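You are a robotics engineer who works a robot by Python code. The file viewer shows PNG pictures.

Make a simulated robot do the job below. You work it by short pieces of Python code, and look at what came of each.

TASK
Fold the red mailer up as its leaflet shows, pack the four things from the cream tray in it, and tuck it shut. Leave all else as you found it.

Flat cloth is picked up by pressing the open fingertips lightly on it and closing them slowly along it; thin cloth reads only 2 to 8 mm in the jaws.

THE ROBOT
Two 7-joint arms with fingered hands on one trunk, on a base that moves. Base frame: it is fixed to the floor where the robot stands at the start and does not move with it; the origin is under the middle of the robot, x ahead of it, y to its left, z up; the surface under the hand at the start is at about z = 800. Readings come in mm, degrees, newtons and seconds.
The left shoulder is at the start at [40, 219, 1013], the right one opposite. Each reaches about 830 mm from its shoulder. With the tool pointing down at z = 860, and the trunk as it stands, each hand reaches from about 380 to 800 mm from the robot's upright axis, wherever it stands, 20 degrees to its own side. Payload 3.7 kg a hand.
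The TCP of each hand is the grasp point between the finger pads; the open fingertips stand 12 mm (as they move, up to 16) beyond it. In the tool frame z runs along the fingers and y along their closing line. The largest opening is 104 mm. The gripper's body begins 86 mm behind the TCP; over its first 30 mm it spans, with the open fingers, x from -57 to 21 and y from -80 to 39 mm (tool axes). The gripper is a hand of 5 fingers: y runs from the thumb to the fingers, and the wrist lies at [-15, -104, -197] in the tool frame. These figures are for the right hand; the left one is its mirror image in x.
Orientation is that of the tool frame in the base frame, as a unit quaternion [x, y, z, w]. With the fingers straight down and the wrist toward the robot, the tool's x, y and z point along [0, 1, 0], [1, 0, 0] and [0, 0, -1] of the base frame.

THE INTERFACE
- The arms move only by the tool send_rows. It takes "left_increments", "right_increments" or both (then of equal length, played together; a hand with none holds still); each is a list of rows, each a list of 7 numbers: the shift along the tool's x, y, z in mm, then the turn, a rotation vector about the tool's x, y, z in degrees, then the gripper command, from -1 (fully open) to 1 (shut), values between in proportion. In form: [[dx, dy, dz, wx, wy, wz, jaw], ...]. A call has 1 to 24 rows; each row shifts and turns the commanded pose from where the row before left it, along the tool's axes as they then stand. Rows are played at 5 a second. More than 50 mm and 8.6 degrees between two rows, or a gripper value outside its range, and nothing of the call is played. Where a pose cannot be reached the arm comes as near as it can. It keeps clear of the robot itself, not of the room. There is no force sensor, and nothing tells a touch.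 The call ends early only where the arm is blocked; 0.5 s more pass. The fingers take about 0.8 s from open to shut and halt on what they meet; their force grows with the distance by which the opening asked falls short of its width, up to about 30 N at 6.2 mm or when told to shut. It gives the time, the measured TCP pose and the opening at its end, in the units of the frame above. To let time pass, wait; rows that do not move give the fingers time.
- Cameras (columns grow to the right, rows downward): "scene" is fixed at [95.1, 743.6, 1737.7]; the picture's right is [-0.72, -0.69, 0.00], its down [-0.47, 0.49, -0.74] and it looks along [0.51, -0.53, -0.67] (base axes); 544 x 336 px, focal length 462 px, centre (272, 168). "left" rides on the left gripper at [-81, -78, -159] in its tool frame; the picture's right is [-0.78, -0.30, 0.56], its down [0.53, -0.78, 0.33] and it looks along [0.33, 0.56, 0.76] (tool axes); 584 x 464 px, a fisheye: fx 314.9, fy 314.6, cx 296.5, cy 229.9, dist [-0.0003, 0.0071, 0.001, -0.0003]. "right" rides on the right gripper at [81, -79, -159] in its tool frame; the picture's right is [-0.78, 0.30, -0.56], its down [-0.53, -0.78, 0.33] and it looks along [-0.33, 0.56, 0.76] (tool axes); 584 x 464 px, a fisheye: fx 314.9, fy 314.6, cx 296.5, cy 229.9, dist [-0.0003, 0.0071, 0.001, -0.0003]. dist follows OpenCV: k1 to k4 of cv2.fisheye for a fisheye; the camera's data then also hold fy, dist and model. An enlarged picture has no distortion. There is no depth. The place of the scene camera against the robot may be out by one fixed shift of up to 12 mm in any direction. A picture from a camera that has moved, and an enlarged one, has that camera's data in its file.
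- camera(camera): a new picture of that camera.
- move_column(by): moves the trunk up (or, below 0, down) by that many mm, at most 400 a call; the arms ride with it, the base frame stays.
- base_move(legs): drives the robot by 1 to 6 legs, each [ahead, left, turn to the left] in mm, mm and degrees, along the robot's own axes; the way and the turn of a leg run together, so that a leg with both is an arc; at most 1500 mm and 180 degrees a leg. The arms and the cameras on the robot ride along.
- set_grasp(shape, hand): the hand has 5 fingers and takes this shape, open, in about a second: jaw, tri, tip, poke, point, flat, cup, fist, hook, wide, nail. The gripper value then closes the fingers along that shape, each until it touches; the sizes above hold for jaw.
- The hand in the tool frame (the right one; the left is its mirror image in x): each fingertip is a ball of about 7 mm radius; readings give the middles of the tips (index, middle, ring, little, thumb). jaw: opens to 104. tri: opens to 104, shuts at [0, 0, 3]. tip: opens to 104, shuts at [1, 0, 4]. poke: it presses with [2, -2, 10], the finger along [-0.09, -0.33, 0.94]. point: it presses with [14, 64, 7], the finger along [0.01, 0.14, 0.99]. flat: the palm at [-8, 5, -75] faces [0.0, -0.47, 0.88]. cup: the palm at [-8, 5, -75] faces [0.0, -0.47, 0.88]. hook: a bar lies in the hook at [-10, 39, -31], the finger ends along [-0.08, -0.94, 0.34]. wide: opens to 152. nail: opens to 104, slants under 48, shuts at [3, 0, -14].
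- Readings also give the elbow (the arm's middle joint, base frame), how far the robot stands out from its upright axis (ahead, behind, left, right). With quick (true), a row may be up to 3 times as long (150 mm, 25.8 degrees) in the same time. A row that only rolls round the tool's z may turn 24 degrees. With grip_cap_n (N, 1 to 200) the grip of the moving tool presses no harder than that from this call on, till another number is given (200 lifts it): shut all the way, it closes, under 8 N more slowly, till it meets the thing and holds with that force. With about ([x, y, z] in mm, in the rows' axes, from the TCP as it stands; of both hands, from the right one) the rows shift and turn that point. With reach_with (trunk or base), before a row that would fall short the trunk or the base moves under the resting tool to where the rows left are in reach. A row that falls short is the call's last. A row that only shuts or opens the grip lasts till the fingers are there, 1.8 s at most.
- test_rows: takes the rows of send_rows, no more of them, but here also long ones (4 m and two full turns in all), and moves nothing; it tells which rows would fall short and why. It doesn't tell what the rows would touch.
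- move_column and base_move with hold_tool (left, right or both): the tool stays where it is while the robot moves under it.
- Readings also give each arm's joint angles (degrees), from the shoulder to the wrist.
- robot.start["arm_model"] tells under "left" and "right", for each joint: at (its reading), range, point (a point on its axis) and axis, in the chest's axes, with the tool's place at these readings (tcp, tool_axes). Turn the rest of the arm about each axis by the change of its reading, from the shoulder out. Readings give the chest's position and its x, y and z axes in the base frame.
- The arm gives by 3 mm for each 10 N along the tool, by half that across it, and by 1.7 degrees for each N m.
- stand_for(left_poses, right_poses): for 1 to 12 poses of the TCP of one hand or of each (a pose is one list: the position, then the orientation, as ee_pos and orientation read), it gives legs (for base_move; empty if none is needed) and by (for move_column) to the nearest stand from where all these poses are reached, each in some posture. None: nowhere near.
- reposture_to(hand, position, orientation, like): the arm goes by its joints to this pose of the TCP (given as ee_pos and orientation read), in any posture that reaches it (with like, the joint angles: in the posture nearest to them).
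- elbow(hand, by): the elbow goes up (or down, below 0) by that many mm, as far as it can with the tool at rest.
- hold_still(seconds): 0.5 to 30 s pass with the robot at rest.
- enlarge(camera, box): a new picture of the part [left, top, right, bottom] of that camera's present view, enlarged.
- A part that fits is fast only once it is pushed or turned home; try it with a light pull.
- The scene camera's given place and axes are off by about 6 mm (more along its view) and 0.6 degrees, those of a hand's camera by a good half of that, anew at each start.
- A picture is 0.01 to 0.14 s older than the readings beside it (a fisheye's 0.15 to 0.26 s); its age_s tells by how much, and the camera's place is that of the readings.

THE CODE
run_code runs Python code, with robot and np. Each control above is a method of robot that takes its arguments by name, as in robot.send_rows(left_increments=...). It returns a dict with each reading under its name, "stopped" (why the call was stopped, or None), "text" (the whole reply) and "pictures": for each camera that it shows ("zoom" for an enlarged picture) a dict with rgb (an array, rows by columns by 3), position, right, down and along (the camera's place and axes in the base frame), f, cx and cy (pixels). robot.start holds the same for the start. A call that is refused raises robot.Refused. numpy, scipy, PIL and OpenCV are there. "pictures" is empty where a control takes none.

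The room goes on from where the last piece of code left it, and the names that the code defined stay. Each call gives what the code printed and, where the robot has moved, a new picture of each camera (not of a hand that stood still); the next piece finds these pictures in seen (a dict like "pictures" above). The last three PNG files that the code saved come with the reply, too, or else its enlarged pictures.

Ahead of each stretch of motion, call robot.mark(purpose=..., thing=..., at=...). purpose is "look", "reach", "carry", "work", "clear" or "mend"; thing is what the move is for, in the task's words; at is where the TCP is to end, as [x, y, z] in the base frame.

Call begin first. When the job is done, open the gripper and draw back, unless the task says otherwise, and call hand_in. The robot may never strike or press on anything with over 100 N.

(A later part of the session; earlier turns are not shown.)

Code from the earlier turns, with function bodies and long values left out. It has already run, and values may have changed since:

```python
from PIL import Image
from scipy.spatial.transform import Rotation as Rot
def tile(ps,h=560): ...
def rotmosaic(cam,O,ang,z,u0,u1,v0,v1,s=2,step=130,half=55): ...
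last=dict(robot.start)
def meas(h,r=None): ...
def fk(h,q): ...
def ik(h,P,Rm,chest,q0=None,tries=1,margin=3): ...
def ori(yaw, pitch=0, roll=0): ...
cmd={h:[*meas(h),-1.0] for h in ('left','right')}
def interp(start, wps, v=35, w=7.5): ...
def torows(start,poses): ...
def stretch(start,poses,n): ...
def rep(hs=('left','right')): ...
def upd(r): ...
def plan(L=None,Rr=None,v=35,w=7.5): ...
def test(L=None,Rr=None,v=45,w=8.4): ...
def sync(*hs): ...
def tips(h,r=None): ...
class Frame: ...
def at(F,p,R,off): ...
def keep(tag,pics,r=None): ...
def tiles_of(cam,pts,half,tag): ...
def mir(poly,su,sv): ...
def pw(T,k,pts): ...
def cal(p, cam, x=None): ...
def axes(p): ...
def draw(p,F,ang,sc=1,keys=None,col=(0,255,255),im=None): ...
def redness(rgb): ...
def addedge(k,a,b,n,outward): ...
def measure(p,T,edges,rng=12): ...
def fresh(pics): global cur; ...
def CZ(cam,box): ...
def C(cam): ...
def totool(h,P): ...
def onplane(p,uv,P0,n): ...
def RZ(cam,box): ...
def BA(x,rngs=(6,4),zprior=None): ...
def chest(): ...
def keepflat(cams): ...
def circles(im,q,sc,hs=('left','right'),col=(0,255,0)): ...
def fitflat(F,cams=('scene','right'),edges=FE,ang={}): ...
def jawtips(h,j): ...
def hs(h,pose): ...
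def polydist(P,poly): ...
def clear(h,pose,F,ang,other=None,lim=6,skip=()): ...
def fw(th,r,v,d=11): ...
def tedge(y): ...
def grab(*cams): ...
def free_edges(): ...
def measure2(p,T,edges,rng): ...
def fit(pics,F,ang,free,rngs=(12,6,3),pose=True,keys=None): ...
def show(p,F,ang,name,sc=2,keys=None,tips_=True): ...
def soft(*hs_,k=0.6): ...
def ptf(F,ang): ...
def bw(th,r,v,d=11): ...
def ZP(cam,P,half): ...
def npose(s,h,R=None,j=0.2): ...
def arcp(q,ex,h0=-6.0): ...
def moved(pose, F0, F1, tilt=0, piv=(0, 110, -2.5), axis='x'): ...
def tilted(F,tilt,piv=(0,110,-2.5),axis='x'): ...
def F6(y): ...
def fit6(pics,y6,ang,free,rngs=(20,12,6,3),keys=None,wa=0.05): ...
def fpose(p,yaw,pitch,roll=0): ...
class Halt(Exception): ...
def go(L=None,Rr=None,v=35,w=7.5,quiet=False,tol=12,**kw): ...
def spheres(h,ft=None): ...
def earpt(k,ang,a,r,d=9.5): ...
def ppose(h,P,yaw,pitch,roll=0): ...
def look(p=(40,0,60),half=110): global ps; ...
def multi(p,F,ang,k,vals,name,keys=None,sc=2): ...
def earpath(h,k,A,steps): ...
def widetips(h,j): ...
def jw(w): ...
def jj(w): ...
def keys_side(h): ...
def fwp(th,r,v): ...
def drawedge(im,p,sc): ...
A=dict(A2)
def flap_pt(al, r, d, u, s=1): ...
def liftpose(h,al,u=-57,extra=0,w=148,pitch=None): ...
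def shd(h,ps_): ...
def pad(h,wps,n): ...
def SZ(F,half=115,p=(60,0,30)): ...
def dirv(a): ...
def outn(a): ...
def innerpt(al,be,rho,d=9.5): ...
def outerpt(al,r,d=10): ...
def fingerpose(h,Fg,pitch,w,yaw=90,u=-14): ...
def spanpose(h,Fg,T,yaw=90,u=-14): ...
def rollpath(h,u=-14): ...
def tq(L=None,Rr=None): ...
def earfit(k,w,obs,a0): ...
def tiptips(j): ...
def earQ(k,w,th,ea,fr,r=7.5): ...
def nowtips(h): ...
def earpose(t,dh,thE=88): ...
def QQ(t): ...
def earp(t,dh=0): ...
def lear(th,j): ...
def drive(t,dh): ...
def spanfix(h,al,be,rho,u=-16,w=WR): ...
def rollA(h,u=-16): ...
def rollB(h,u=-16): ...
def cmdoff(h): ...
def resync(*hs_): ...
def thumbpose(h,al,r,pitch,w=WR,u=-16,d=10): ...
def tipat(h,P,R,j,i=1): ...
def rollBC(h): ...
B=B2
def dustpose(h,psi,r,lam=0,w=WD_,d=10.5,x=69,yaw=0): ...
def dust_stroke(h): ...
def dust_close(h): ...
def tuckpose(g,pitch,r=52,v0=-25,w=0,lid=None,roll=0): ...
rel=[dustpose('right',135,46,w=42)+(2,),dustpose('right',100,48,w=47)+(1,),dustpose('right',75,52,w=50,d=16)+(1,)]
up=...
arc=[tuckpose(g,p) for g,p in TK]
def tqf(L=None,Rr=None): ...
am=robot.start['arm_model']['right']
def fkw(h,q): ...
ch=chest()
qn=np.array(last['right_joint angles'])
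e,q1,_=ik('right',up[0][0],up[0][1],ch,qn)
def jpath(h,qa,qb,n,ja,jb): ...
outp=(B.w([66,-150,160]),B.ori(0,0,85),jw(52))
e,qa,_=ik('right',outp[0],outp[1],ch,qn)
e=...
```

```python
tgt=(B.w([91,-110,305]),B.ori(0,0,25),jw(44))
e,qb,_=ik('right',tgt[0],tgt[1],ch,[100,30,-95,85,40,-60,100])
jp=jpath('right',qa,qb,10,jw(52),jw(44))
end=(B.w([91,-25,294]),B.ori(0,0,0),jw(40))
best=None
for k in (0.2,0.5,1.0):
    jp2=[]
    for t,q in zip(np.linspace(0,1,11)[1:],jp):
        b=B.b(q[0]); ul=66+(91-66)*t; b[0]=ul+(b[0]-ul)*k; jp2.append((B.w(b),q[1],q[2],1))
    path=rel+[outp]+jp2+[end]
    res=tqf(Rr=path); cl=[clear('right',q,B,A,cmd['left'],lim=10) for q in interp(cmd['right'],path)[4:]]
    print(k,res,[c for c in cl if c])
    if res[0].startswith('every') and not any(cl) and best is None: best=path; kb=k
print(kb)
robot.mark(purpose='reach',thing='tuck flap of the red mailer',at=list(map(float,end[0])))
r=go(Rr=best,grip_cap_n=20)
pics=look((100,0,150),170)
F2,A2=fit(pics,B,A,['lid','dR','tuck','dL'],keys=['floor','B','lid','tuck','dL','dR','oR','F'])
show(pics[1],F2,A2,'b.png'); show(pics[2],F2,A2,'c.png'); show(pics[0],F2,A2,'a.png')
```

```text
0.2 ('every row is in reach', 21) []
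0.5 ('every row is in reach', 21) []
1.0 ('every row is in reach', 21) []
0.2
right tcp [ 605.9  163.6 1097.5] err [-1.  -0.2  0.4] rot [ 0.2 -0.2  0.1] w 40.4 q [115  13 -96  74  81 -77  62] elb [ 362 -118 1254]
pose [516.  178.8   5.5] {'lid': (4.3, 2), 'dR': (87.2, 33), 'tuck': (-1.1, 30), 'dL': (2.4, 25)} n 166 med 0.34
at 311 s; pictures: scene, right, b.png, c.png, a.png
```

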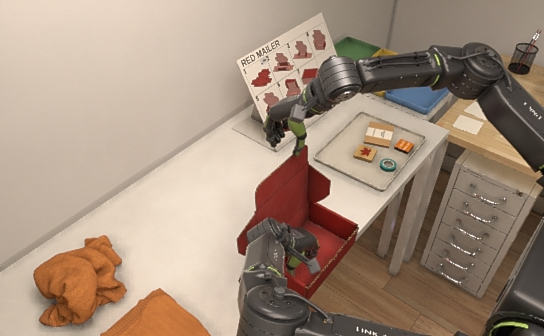

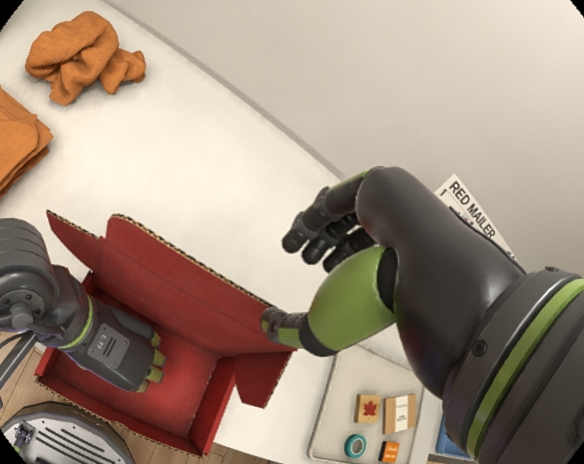

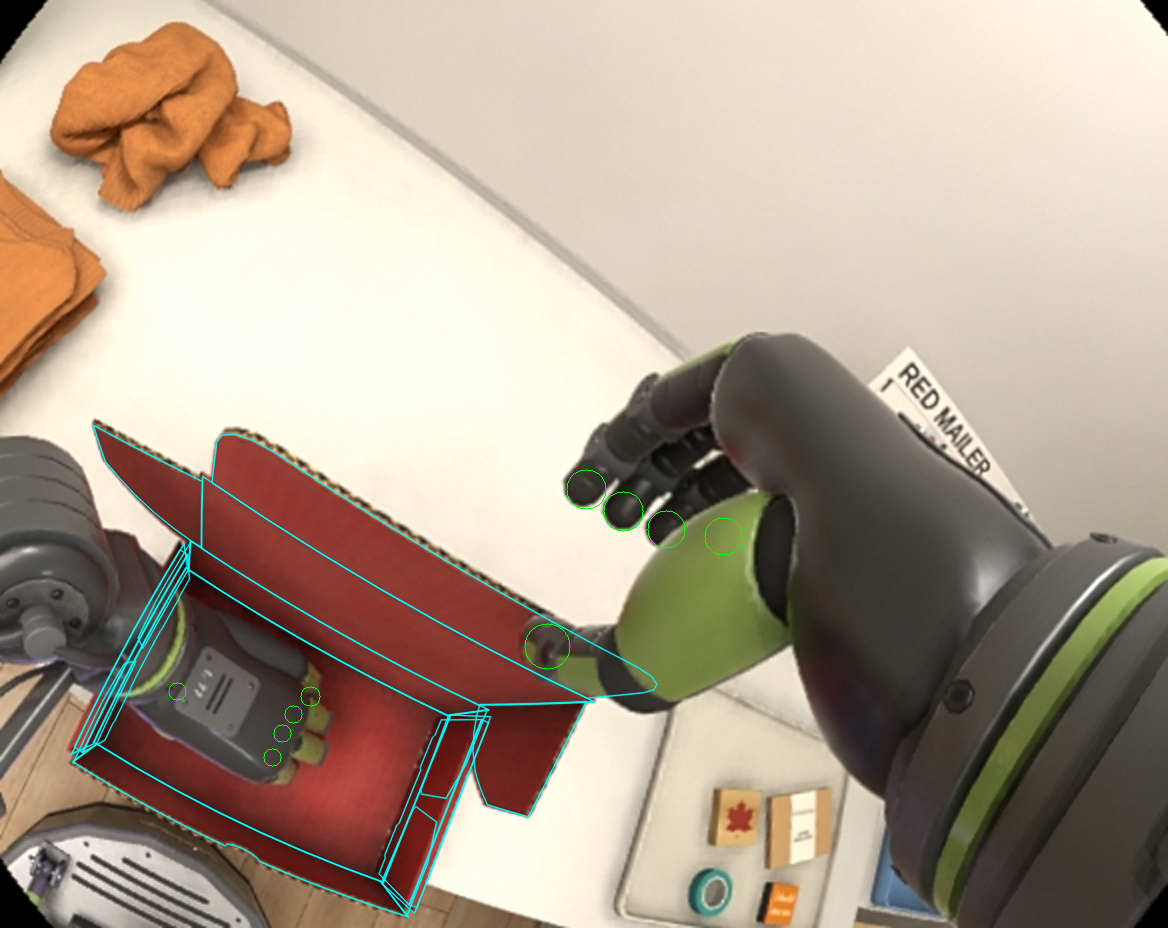

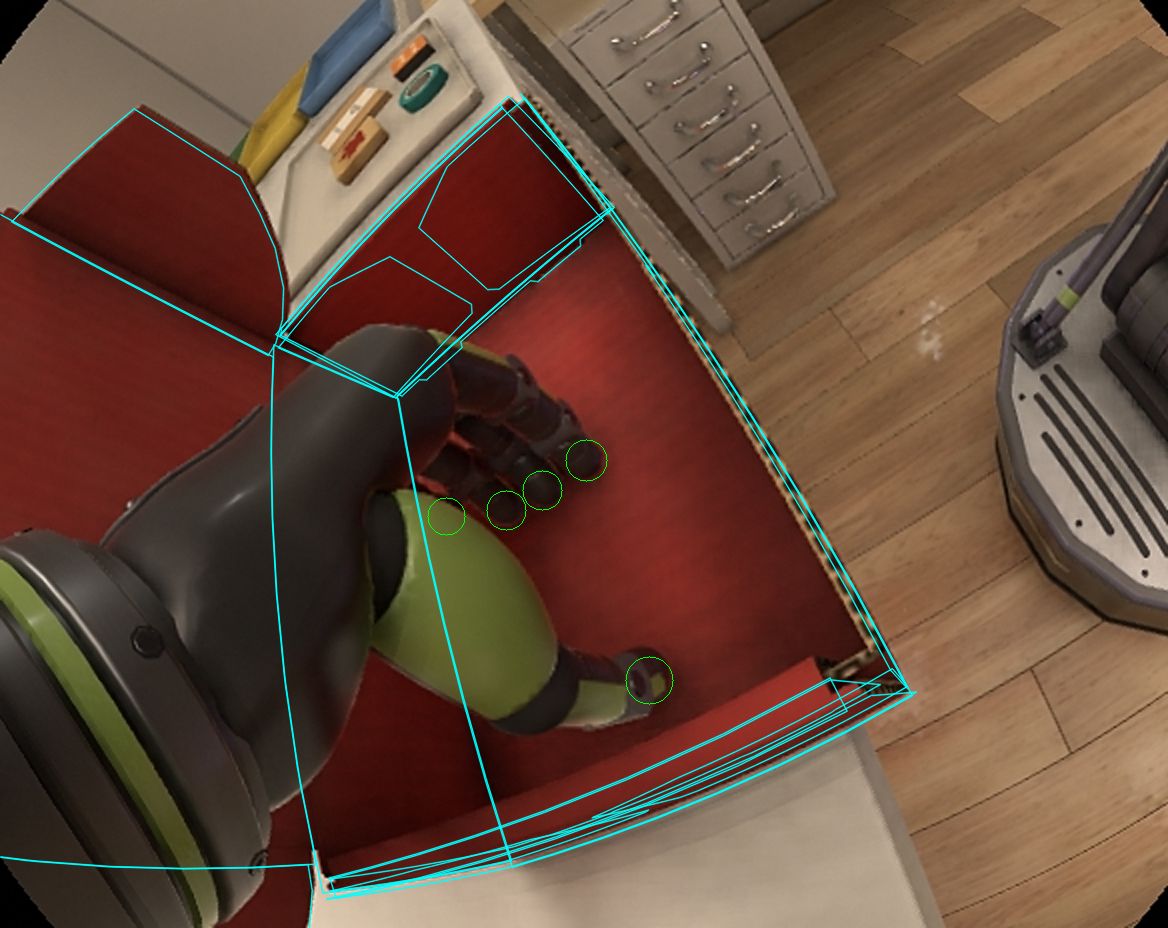

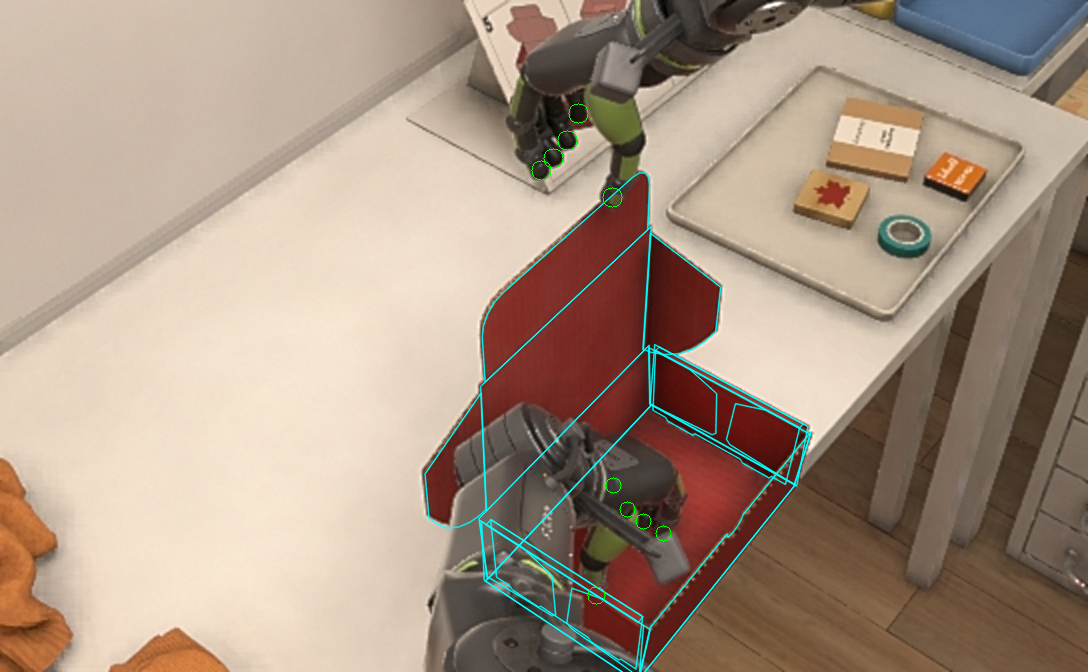

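```python
T1=[ZP('scene',np.array([605,-295,810.]),40),ZP('right',np.array([605,-295,810.]),50),ZP('left',np.array([605,-295,810.]),55)]
for p,n in zip(T1,['a.png','b.png','c.png']): Image.fromarray(p['rgb']).resize((p['rgb'].shape[1]*2,p['rgb'].shape[0]*2),Image.BICUBIC).save(n)
zl=ZP('left',B.w([50,-100,140]),70); zs=ZP('scene',B.w([70,0,170]),80); zr=ZP('right',B.w([50,-100,140]),60); zr2=ZP('right',B.w([70,40,200]),100)
F2,A2=fit(pics+[zl,zs,zr,zr2],F2,A2,['lid','dR','tuck','dL','B'],keys=['floor','B','lid','tuck','dL','dR','oR','F'],rngs=(6,3,2))
print(B.b(pw(ptf(F2,A2),'tuck',[[341.5,-25,-1.25],[276.5,-25,-1.25]])))
```

```text
pose [514.3 178.4   5.7] {'lid': (2.9, 2), 'dR': (87.9, 55), 'tuck': (-0.5, 37), 'dL': (1.3, 25), 'B': (86.0, 7)} n 213 med 0.32
[[ 79.4 -26.1 268. ]
 [ 77.7 -26.1 203.8]]
at 311 s; pictures: a.png, b.png, c.png
```

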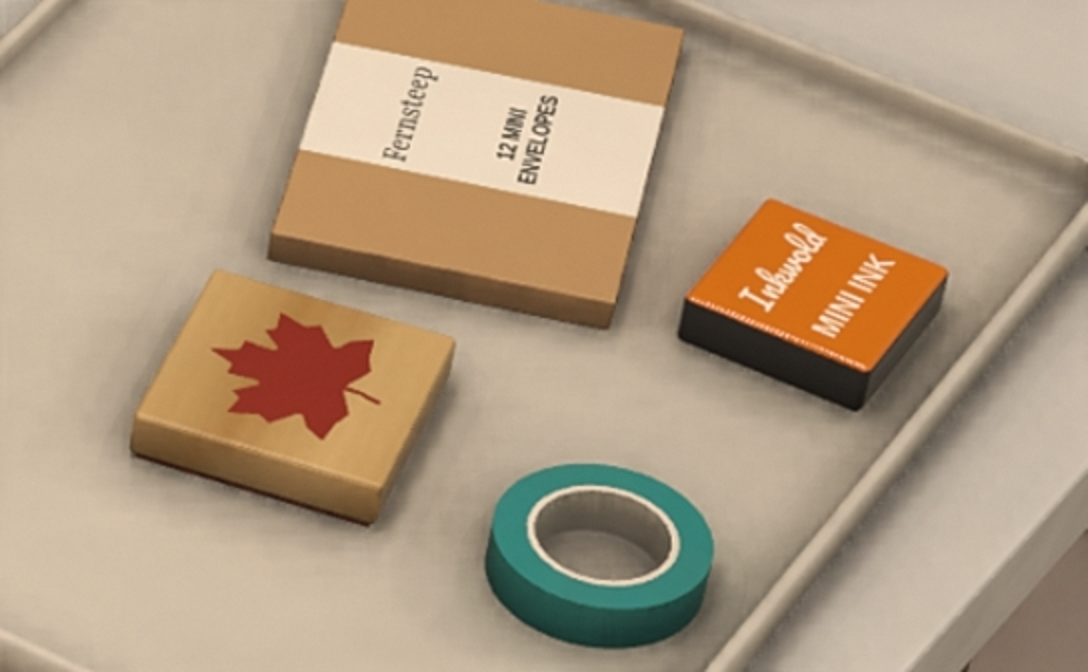

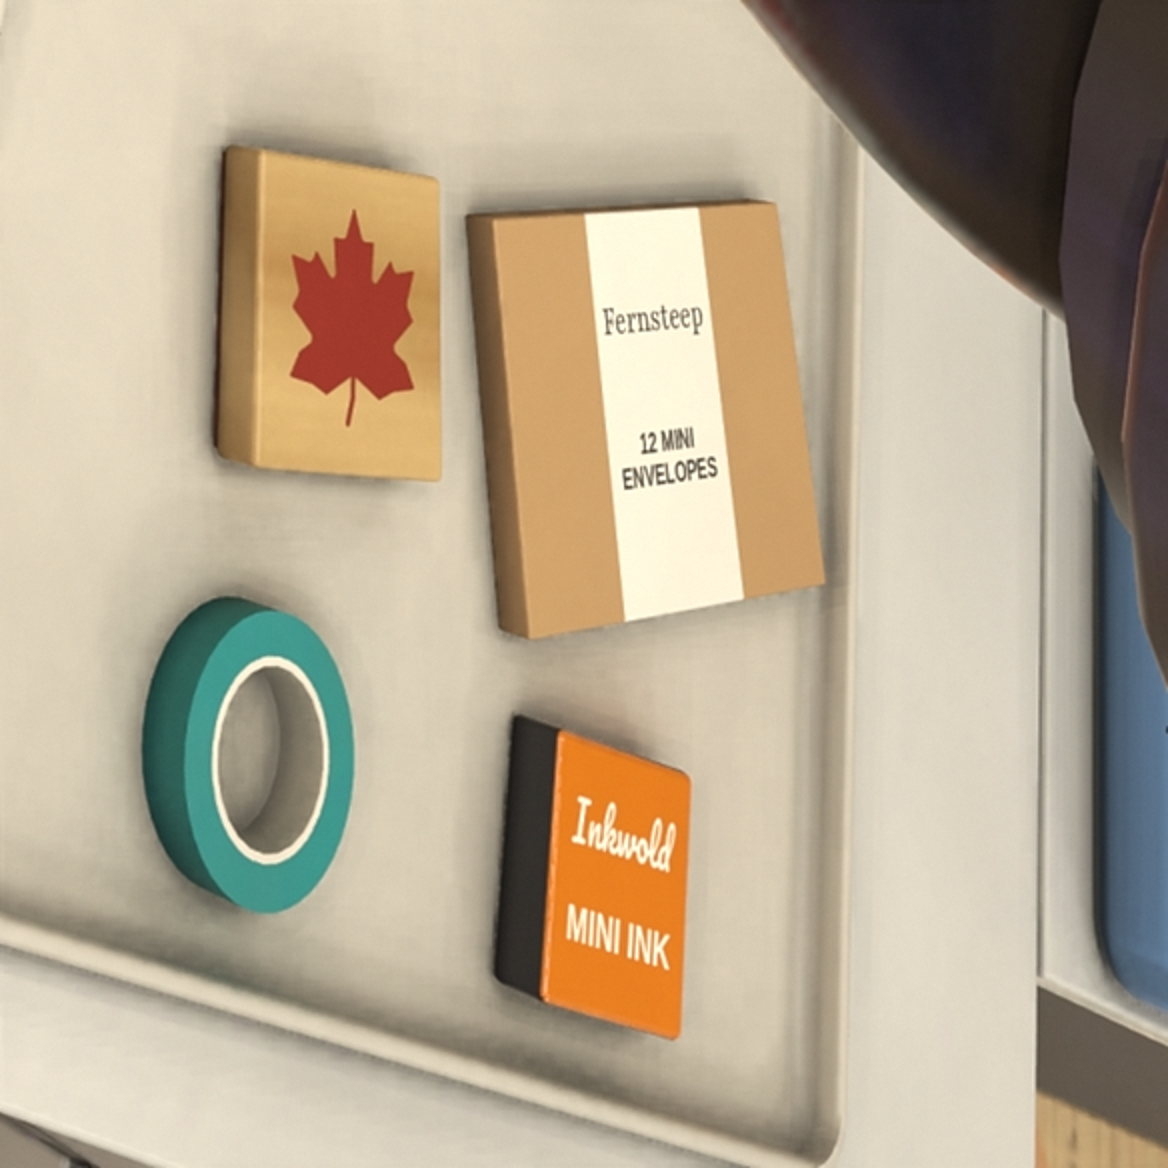

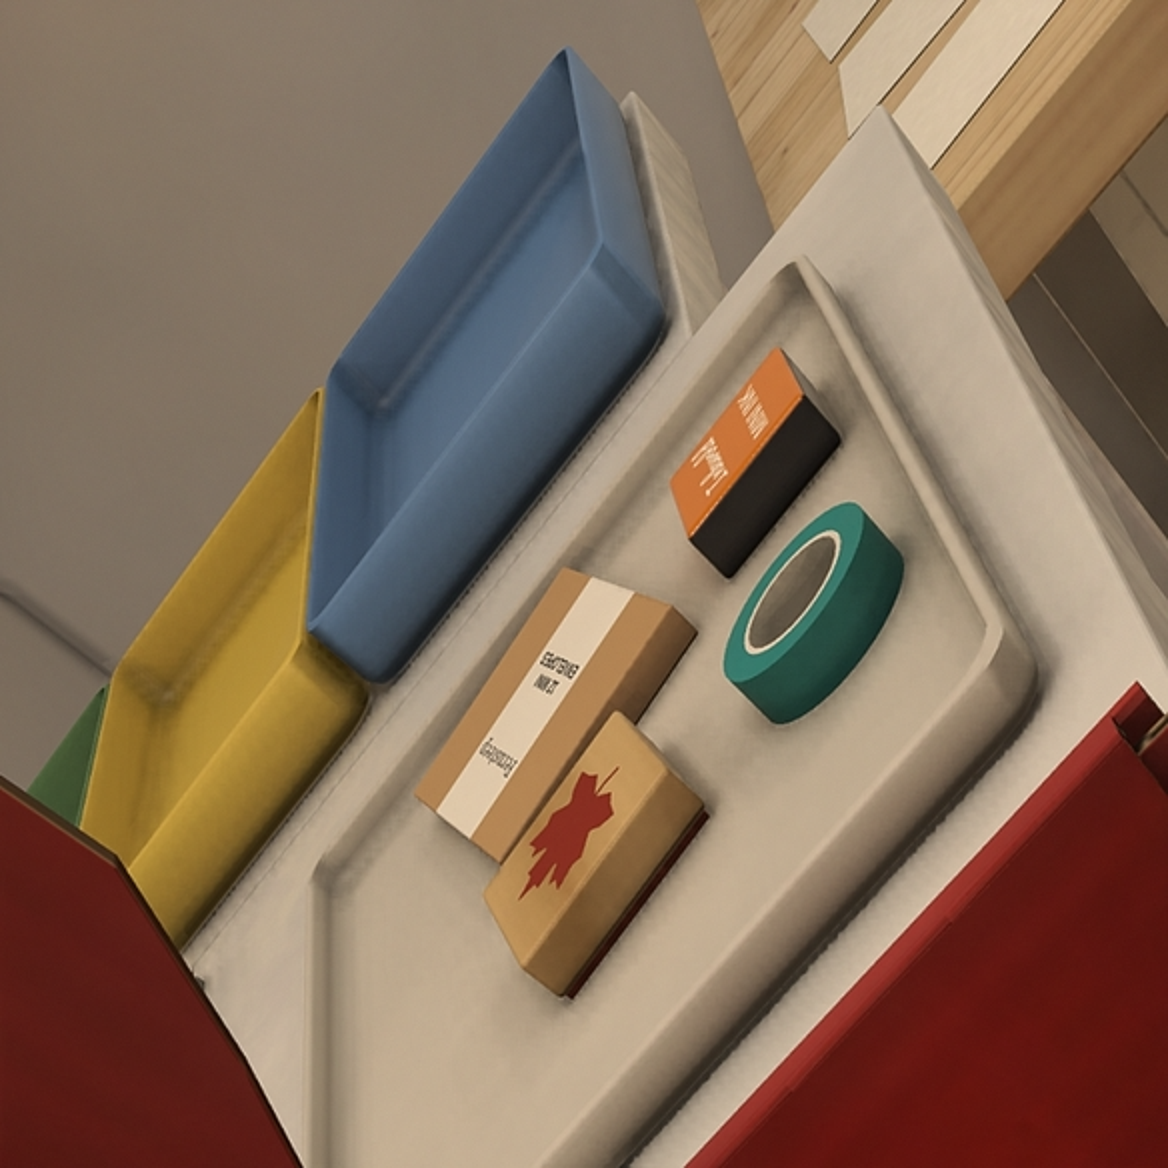

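```python
B=F2; A.update({k:A2[k] for k in ['lid','dR','tuck','dL','B']})
TK=[(0,4,3),(14,17,1),(28,28,-1),(48,42,-3),(70,56,-5),(92,69,-7),(114,80,-8)]
arc=[tuckpose(g,p,lid=l) for g,p,l in TK]
pin=arc[0]
w1=[(pin[0],pin[1],jw(26),2),(pin[0],pin[1],1,1)]
print(tq(Rr=w1+arc[1:]))
for (g,p,l),q in zip(TK,arc): print(g,np.round(B.b(q[0])),clear('right',q,B,{**A,'tuck':g,'lid':l},cmd['left'],lim=10),'|',clear('left',cmd['left'],B,{**A,'tuck':g,'lid':l},lim=15,skip=('floor','eFL','oL','sL','iL')))
robot.mark(purpose='reach',thing='tuck flap of the red mailer',at=list(map(float,pin[0])))
r=go(Rr=w1,grip_cap_n=20)
pics=look((100,0,150),170)
F2,A2=fit(pics,B,A,['lid','tuck'],keys=['floor','B','lid','tuck','dL','dR','oR','F'])
show(pics[1],F2,A2,'b.png'); show(ZP('scene',B.w([70,-25,240]),50),F2,A2,'a.png')
```

```text
('every row is in reach', 15)
0 [ 78. -25. 259.] tuck/thumb40:-1 | table/middle10:-5
14 [ 71. -25. 258.] tuck/thumb40:-1 | table/middle10:-5
28 [ 64. -25. 255.] tuck/thumb40:-1 | table/middle10:-5
48 [ 54. -25. 245.] tuck/thumb40:-1 | table/middle10:-5
70 [ 47. -25. 230.] tuck/thumb40:-1 | table/middle10:-5
92 [ 45. -25. 212.] tuck/thumb40:-2 | table/middle10:-5
114 [ 47. -25. 192.] tuck/thumb40:-2 | tuck/wrist67:9 table/middle10:-5
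right tcp [ 593.8  160.2 1062.3] err [-0.4 -1.  -0.1] rot [ 0.1 -0.1  0.3] w 0.0 q [113  17 -98  86  74 -74  71] elb [ 368 -136 1245]
pose [515.1 177.9   5.5] {'lid': (3.5, 0), 'tuck': (0.5, 25)} n 149 med 0.56
at 314 s; pictures: scene, right, b.png, a.png
```

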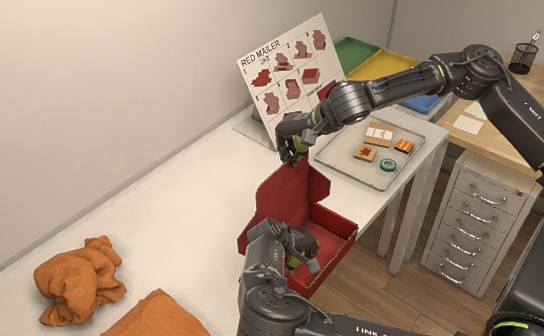

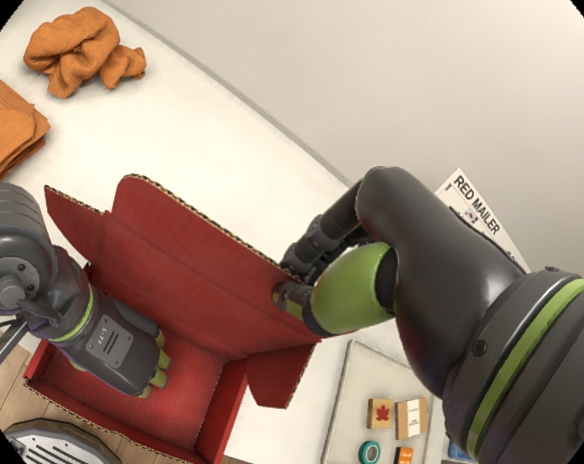

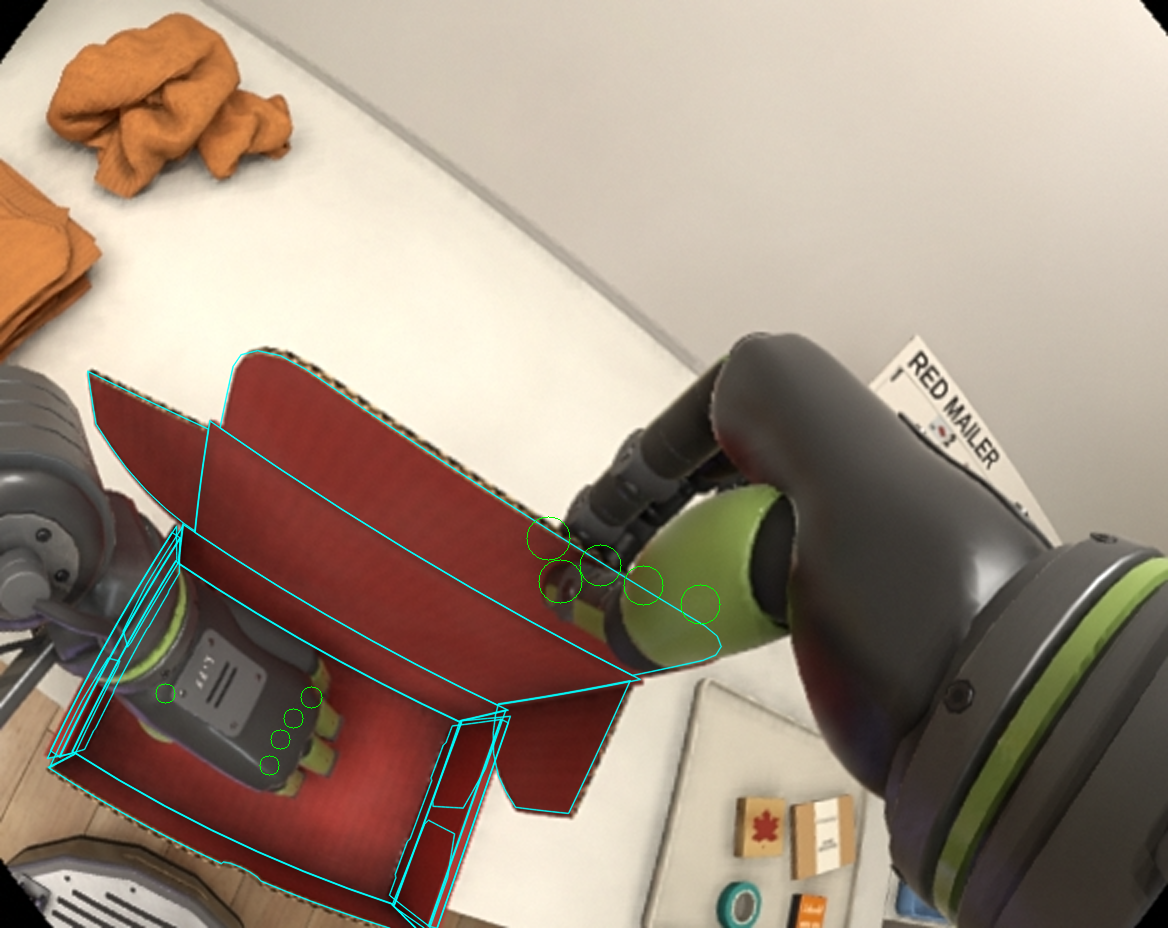

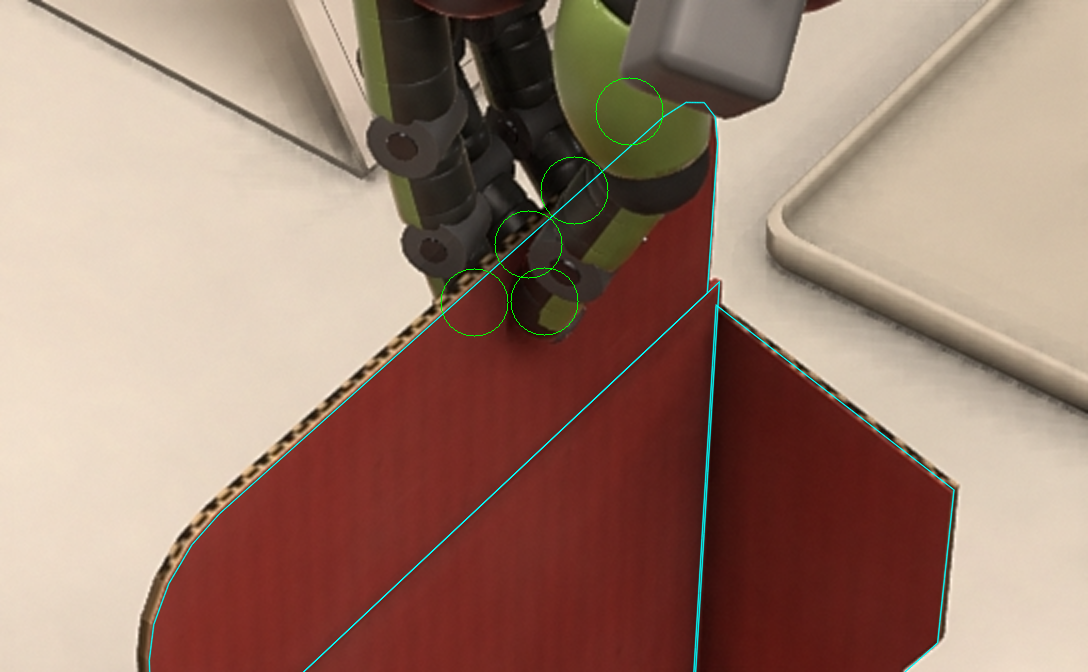

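```python
robot.mark(purpose='work',thing='tuck flap of the red mailer',at=list(map(float,arc[-1][0])))
r=go(Rr=arc[1:4],w=8.2)
pics=look((100,0,150),170)
F2,A2=fit(pics,B,{**A,'lid':-3,'tuck':48},['lid','tuck'],keys=['floor','B','lid','tuck','dL','dR','oR','F'])
show(pics[1],F2,A2,'b.png'); show(pics[0],F2,A2,'a.png')
```

```text
right tcp [ 569.1  157.8 1057.9] err [-1.8 -1.1  9.5] rot [-0.4 -1.   0.4] w 0.0 q [ 113   19 -112  117   23  -85  110] elb [ 366 -153 1234]
pose [513.9 178.6   5.5] {'lid': (-0.0, 9), 'tuck': (30.7, 12)} n 79 med 0.25
at 316 s; pictures: scene, right, b.png, a.png
```

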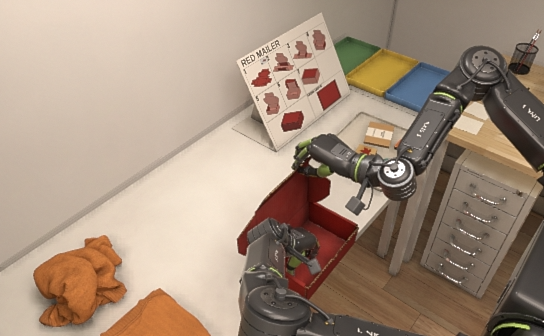

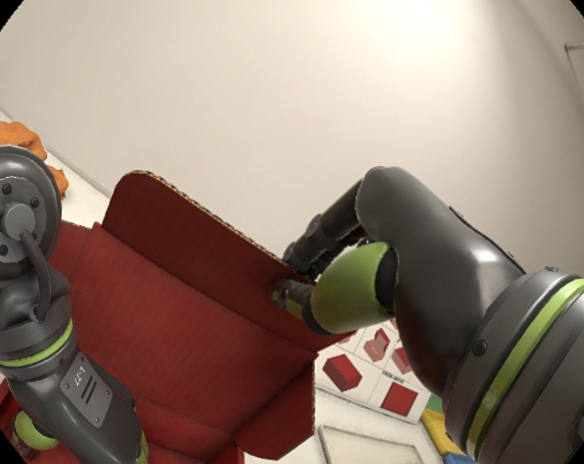

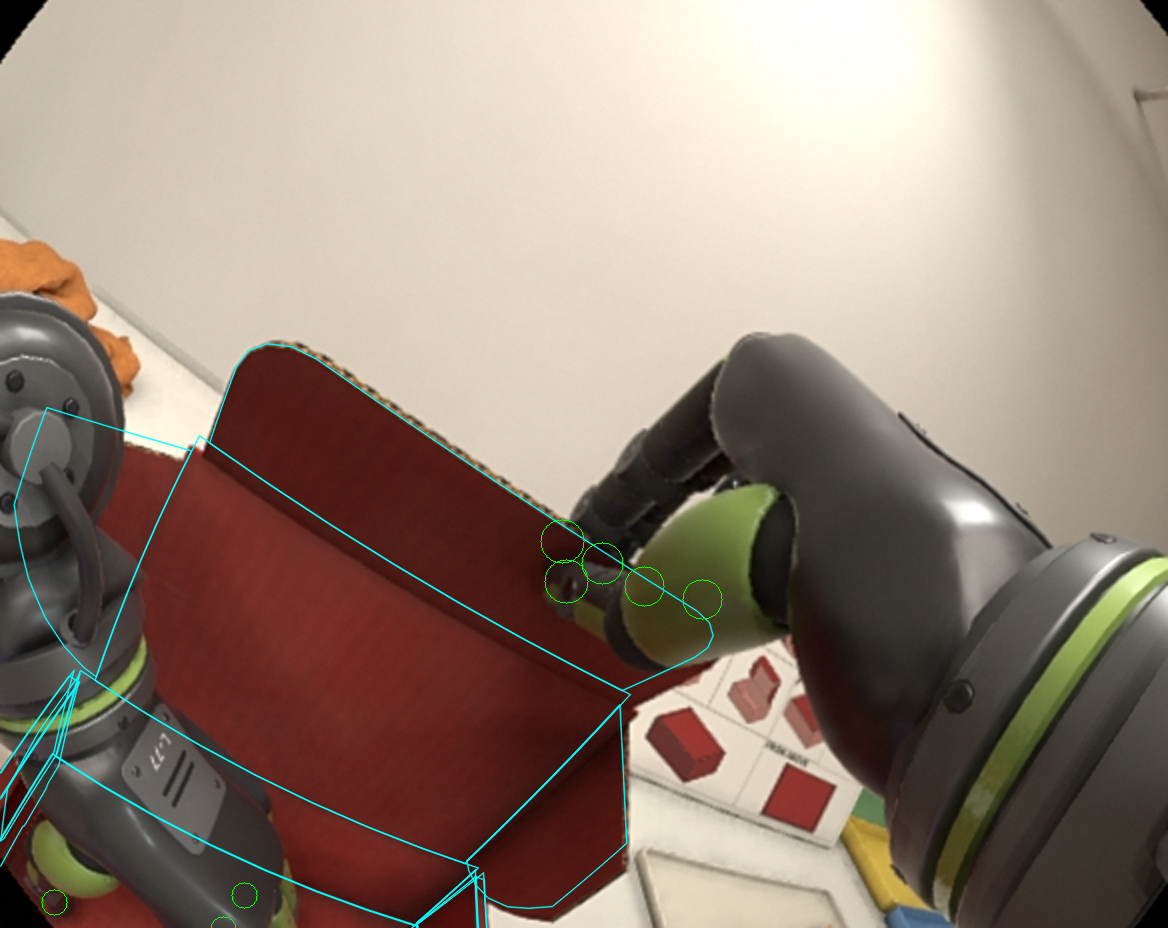

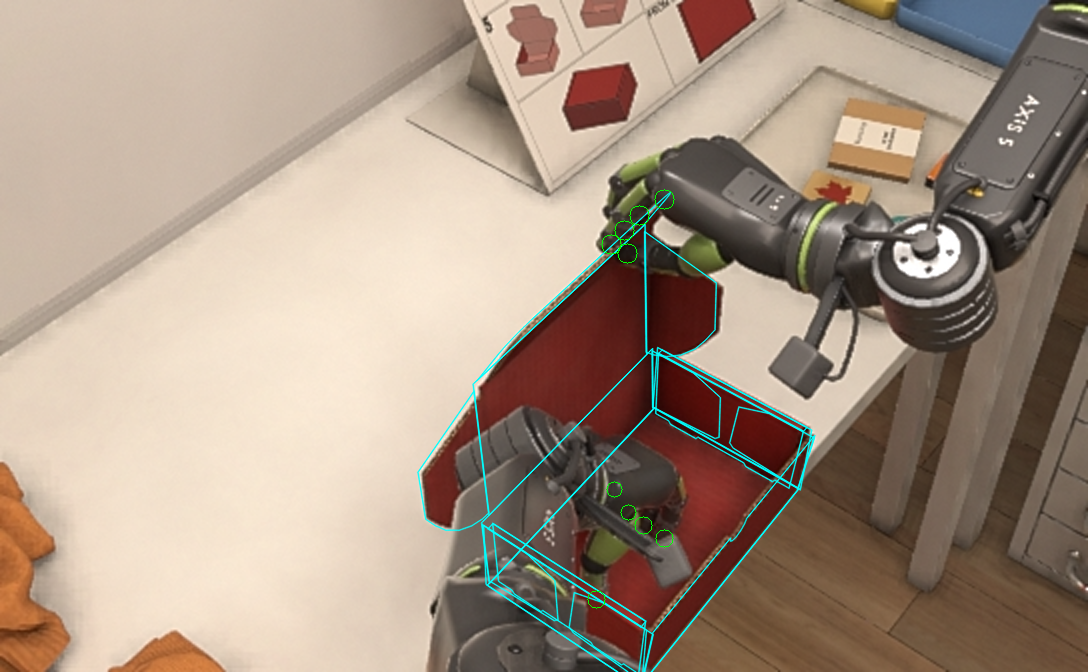

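```python
print(last['text'])
rr=robot.camera(camera='right'); print(rr['text'])
pics=look((100,0,150),170)
print(pics[1]['position'], meas('right')[0]+meas('right')[1].apply([81,-79,-159]))
F2,A2=fit(pics,B,{**A,'lid':0,'tuck':35},['lid','tuck','B'],keys=['floor','B','lid','tuck','dL','dR','oR','F'])
show(pics[1],F2,A2,'b.png'); show(pics[0],F2,A2,'a.png'); show(pics[2],F2,A2,'c.png')
```

```text
t: 315.7
left_ee_pos: [503.4, 213.9, 814.2]
left_orientation: [0.999, 0.038, 0.004, 0.003]
left_grip_width: 59.4
left_shape: wide
left_fingertips: [[-6.7, 37.0, 3.9], [11.5, 35.9, 2.0], [27.2, 37.0, 1.1], [43.1, 39.8, -12.5], [-0.1, -38.5, 3.5]]
left_joint angles: [96.7, 27.4, -122.1, 84.2, -42.5, 36.5, 117.1]
left_elbow: [325.2, 504.1, 1144.6]
right_ee_pos: [569.1, 157.8, 1057.9]
right_orientation: [0.621, 0.693, 0.27, 0.248]
right_grip_width: 0.0
right_shape: wide
right_fingertips: [[6.2, 4.1, 3.5], [-10.0, 4.5, 3.0], [-27.5, 5.0, 2.3], [-42.3, 4.8, -11.7], [0.7, -8.0, 2.1]]
right_joint angles: [112.7, 19.4, -111.9, 116.9, 22.9, -85.3, 110.4]
right_elbow: [365.8, -152.6, 1234.1]
right joints allow a turn about the tool's z of: [80.0, -90.0]
trunk travel left (down, up): [-360.0, 111.0]
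robot x, y, heading: [18.2, 132.7, 4.4]
stands out: [570.0, 370.0, 429.0, 373.0]
chest position: [20.0, 130.2, 1121.7]
chest axes: [[0.9975, 0.071, 0.0011], [-0.071, 0.9975, 0.0], [-0.0011, -0.0001, 1.0]]
taken
[ 394.   219.7 1118.9] [ 395.2  221.2 1119.6]
pose [521.2 179.3   5.5] {'lid': (-3.4, 6), 'tuck': (30.9, 13), 'B': (91.1, 7)} n 95 med 0.26
at 316 s; pictures: b.png, a.png, c.png
```

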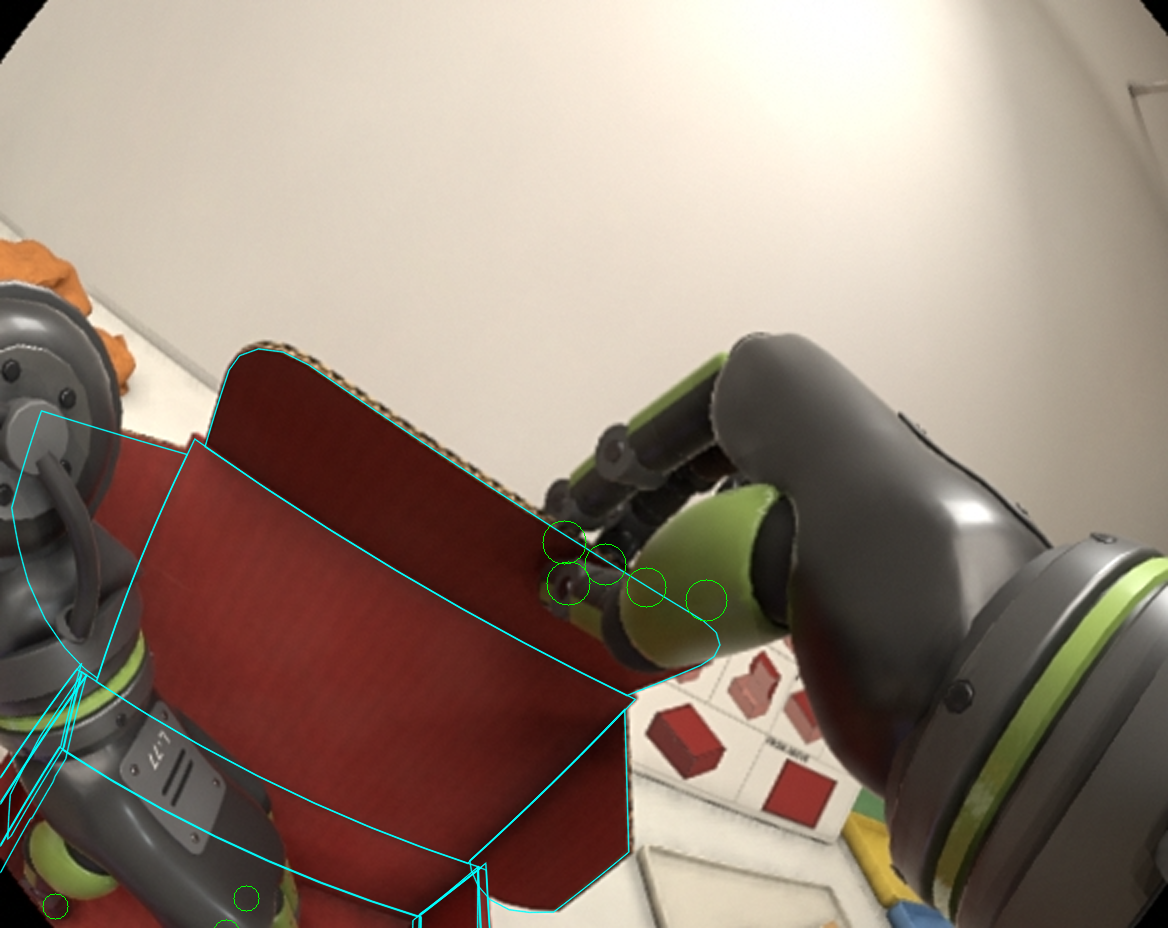

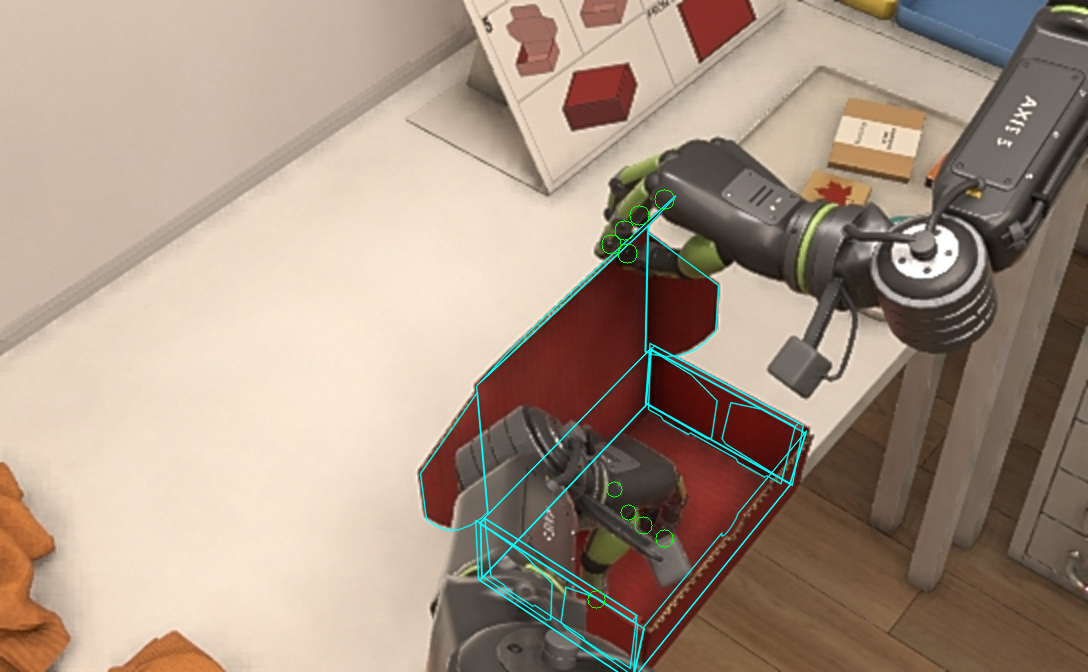

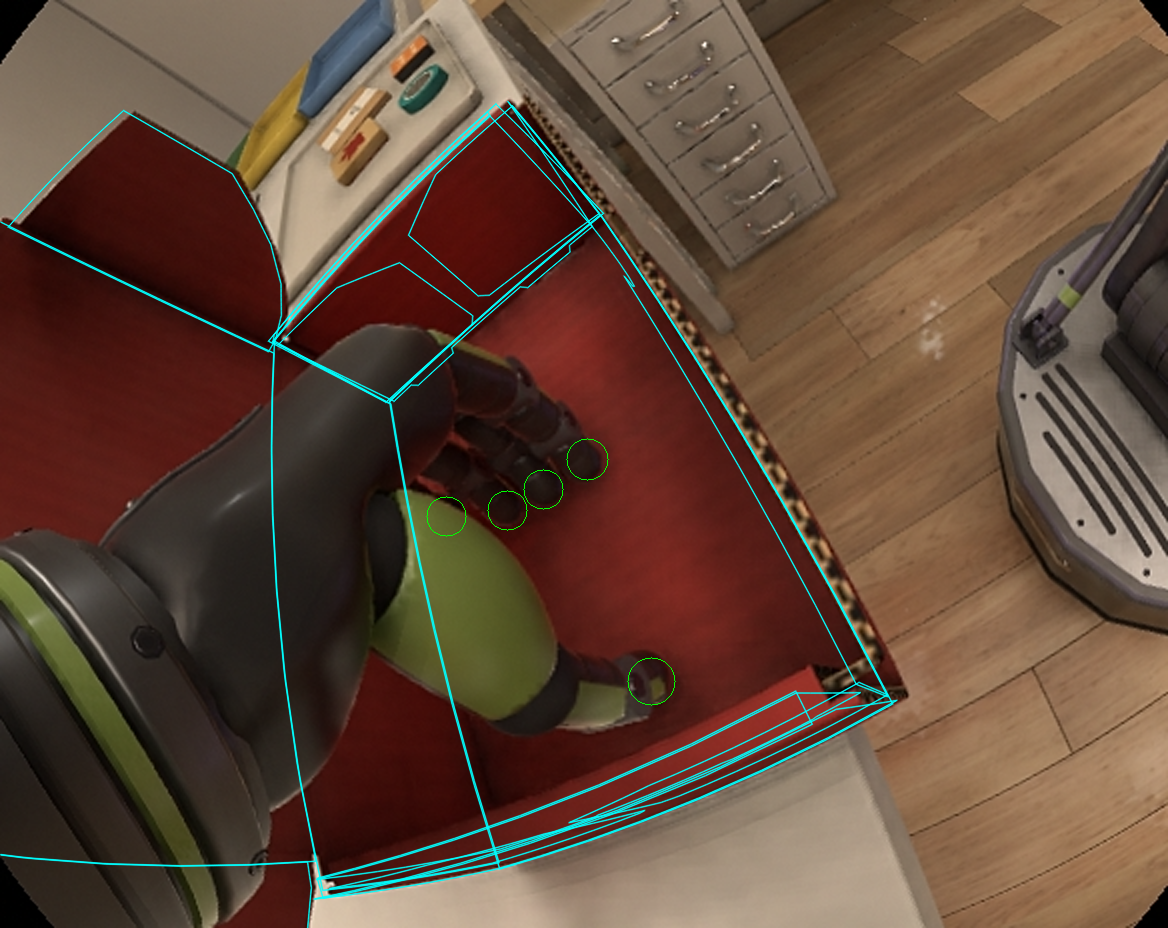

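```python
print(cmdoff('right')); print(cmdoff('left'))
print(np.round(B.b(meas('right')[0]),1), np.round(B.b(cmd['right'][0]),1))
p_,R_=fkw('right',np.array(last['right_joint angles'])); print(np.round(p_-meas('right')[0],1))
```

```text
(array([-0.8, -0.3, -0.7]), array([[-0.7,  2.4, -1.6],
       [-0.2, -1.5, -1.2],
       [-1.9, -1. , -0.1],
       [ 0.2, -0.4, -0.3],
       [-1.3, -1.1, -0.5]]))
(array([ 0.3, -0. ,  0.1]), array([[ 0.9,  1.2, -0. ],
       [-0.2, -0.2, -0.9],
       [ 0.1, -0.2,  0.2],
       [ 0. , -0.5, -0.4],
       [ 0.6, -0.6,  1.6]]))
[ 52.5 -25.9 254.8] [ 54.4 -25.  245.3]
[-0.5 -0.7  0.3]
at 316 s; pictures: scene
```

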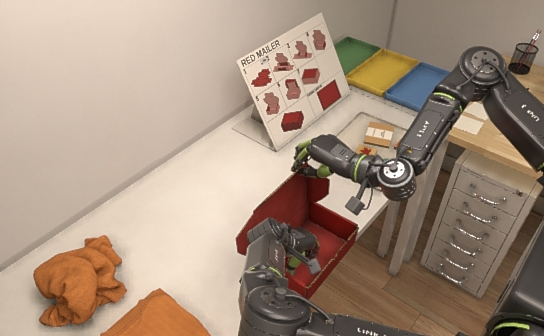

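```python
pics=look((100,0,150),170)
print(pics[1]['position'], meas('right')[0]+meas('right')[1].apply([81,-79,-159]), cmd['right'][0]+cmd['right'][1].apply([81,-79,-159]))
F2,A2=fit(pics,B,{**A,'lid':-2,'tuck':42},['lid','tuck'],keys=['floor','B','lid','tuck','dL','dR','oR','F'],pose=False)
show(pics[1],F2,A2,'b.png'); show(pics[0],F2,A2,'a.png'); show(ZP('scene',B.w([70,-25,240]),50),F2,A2,'c.png')
```

```text
[ 394.   219.7 1118.9] [ 395.2  221.2 1119.6] [ 398.6  223.2 1113.7]
pose [514.3 178.4   5.7] {'lid': (1.3, 8), 'tuck': (31.1, 13)} n 90 med 0.28
at 316 s; pictures: b.png, a.png, c.png
```

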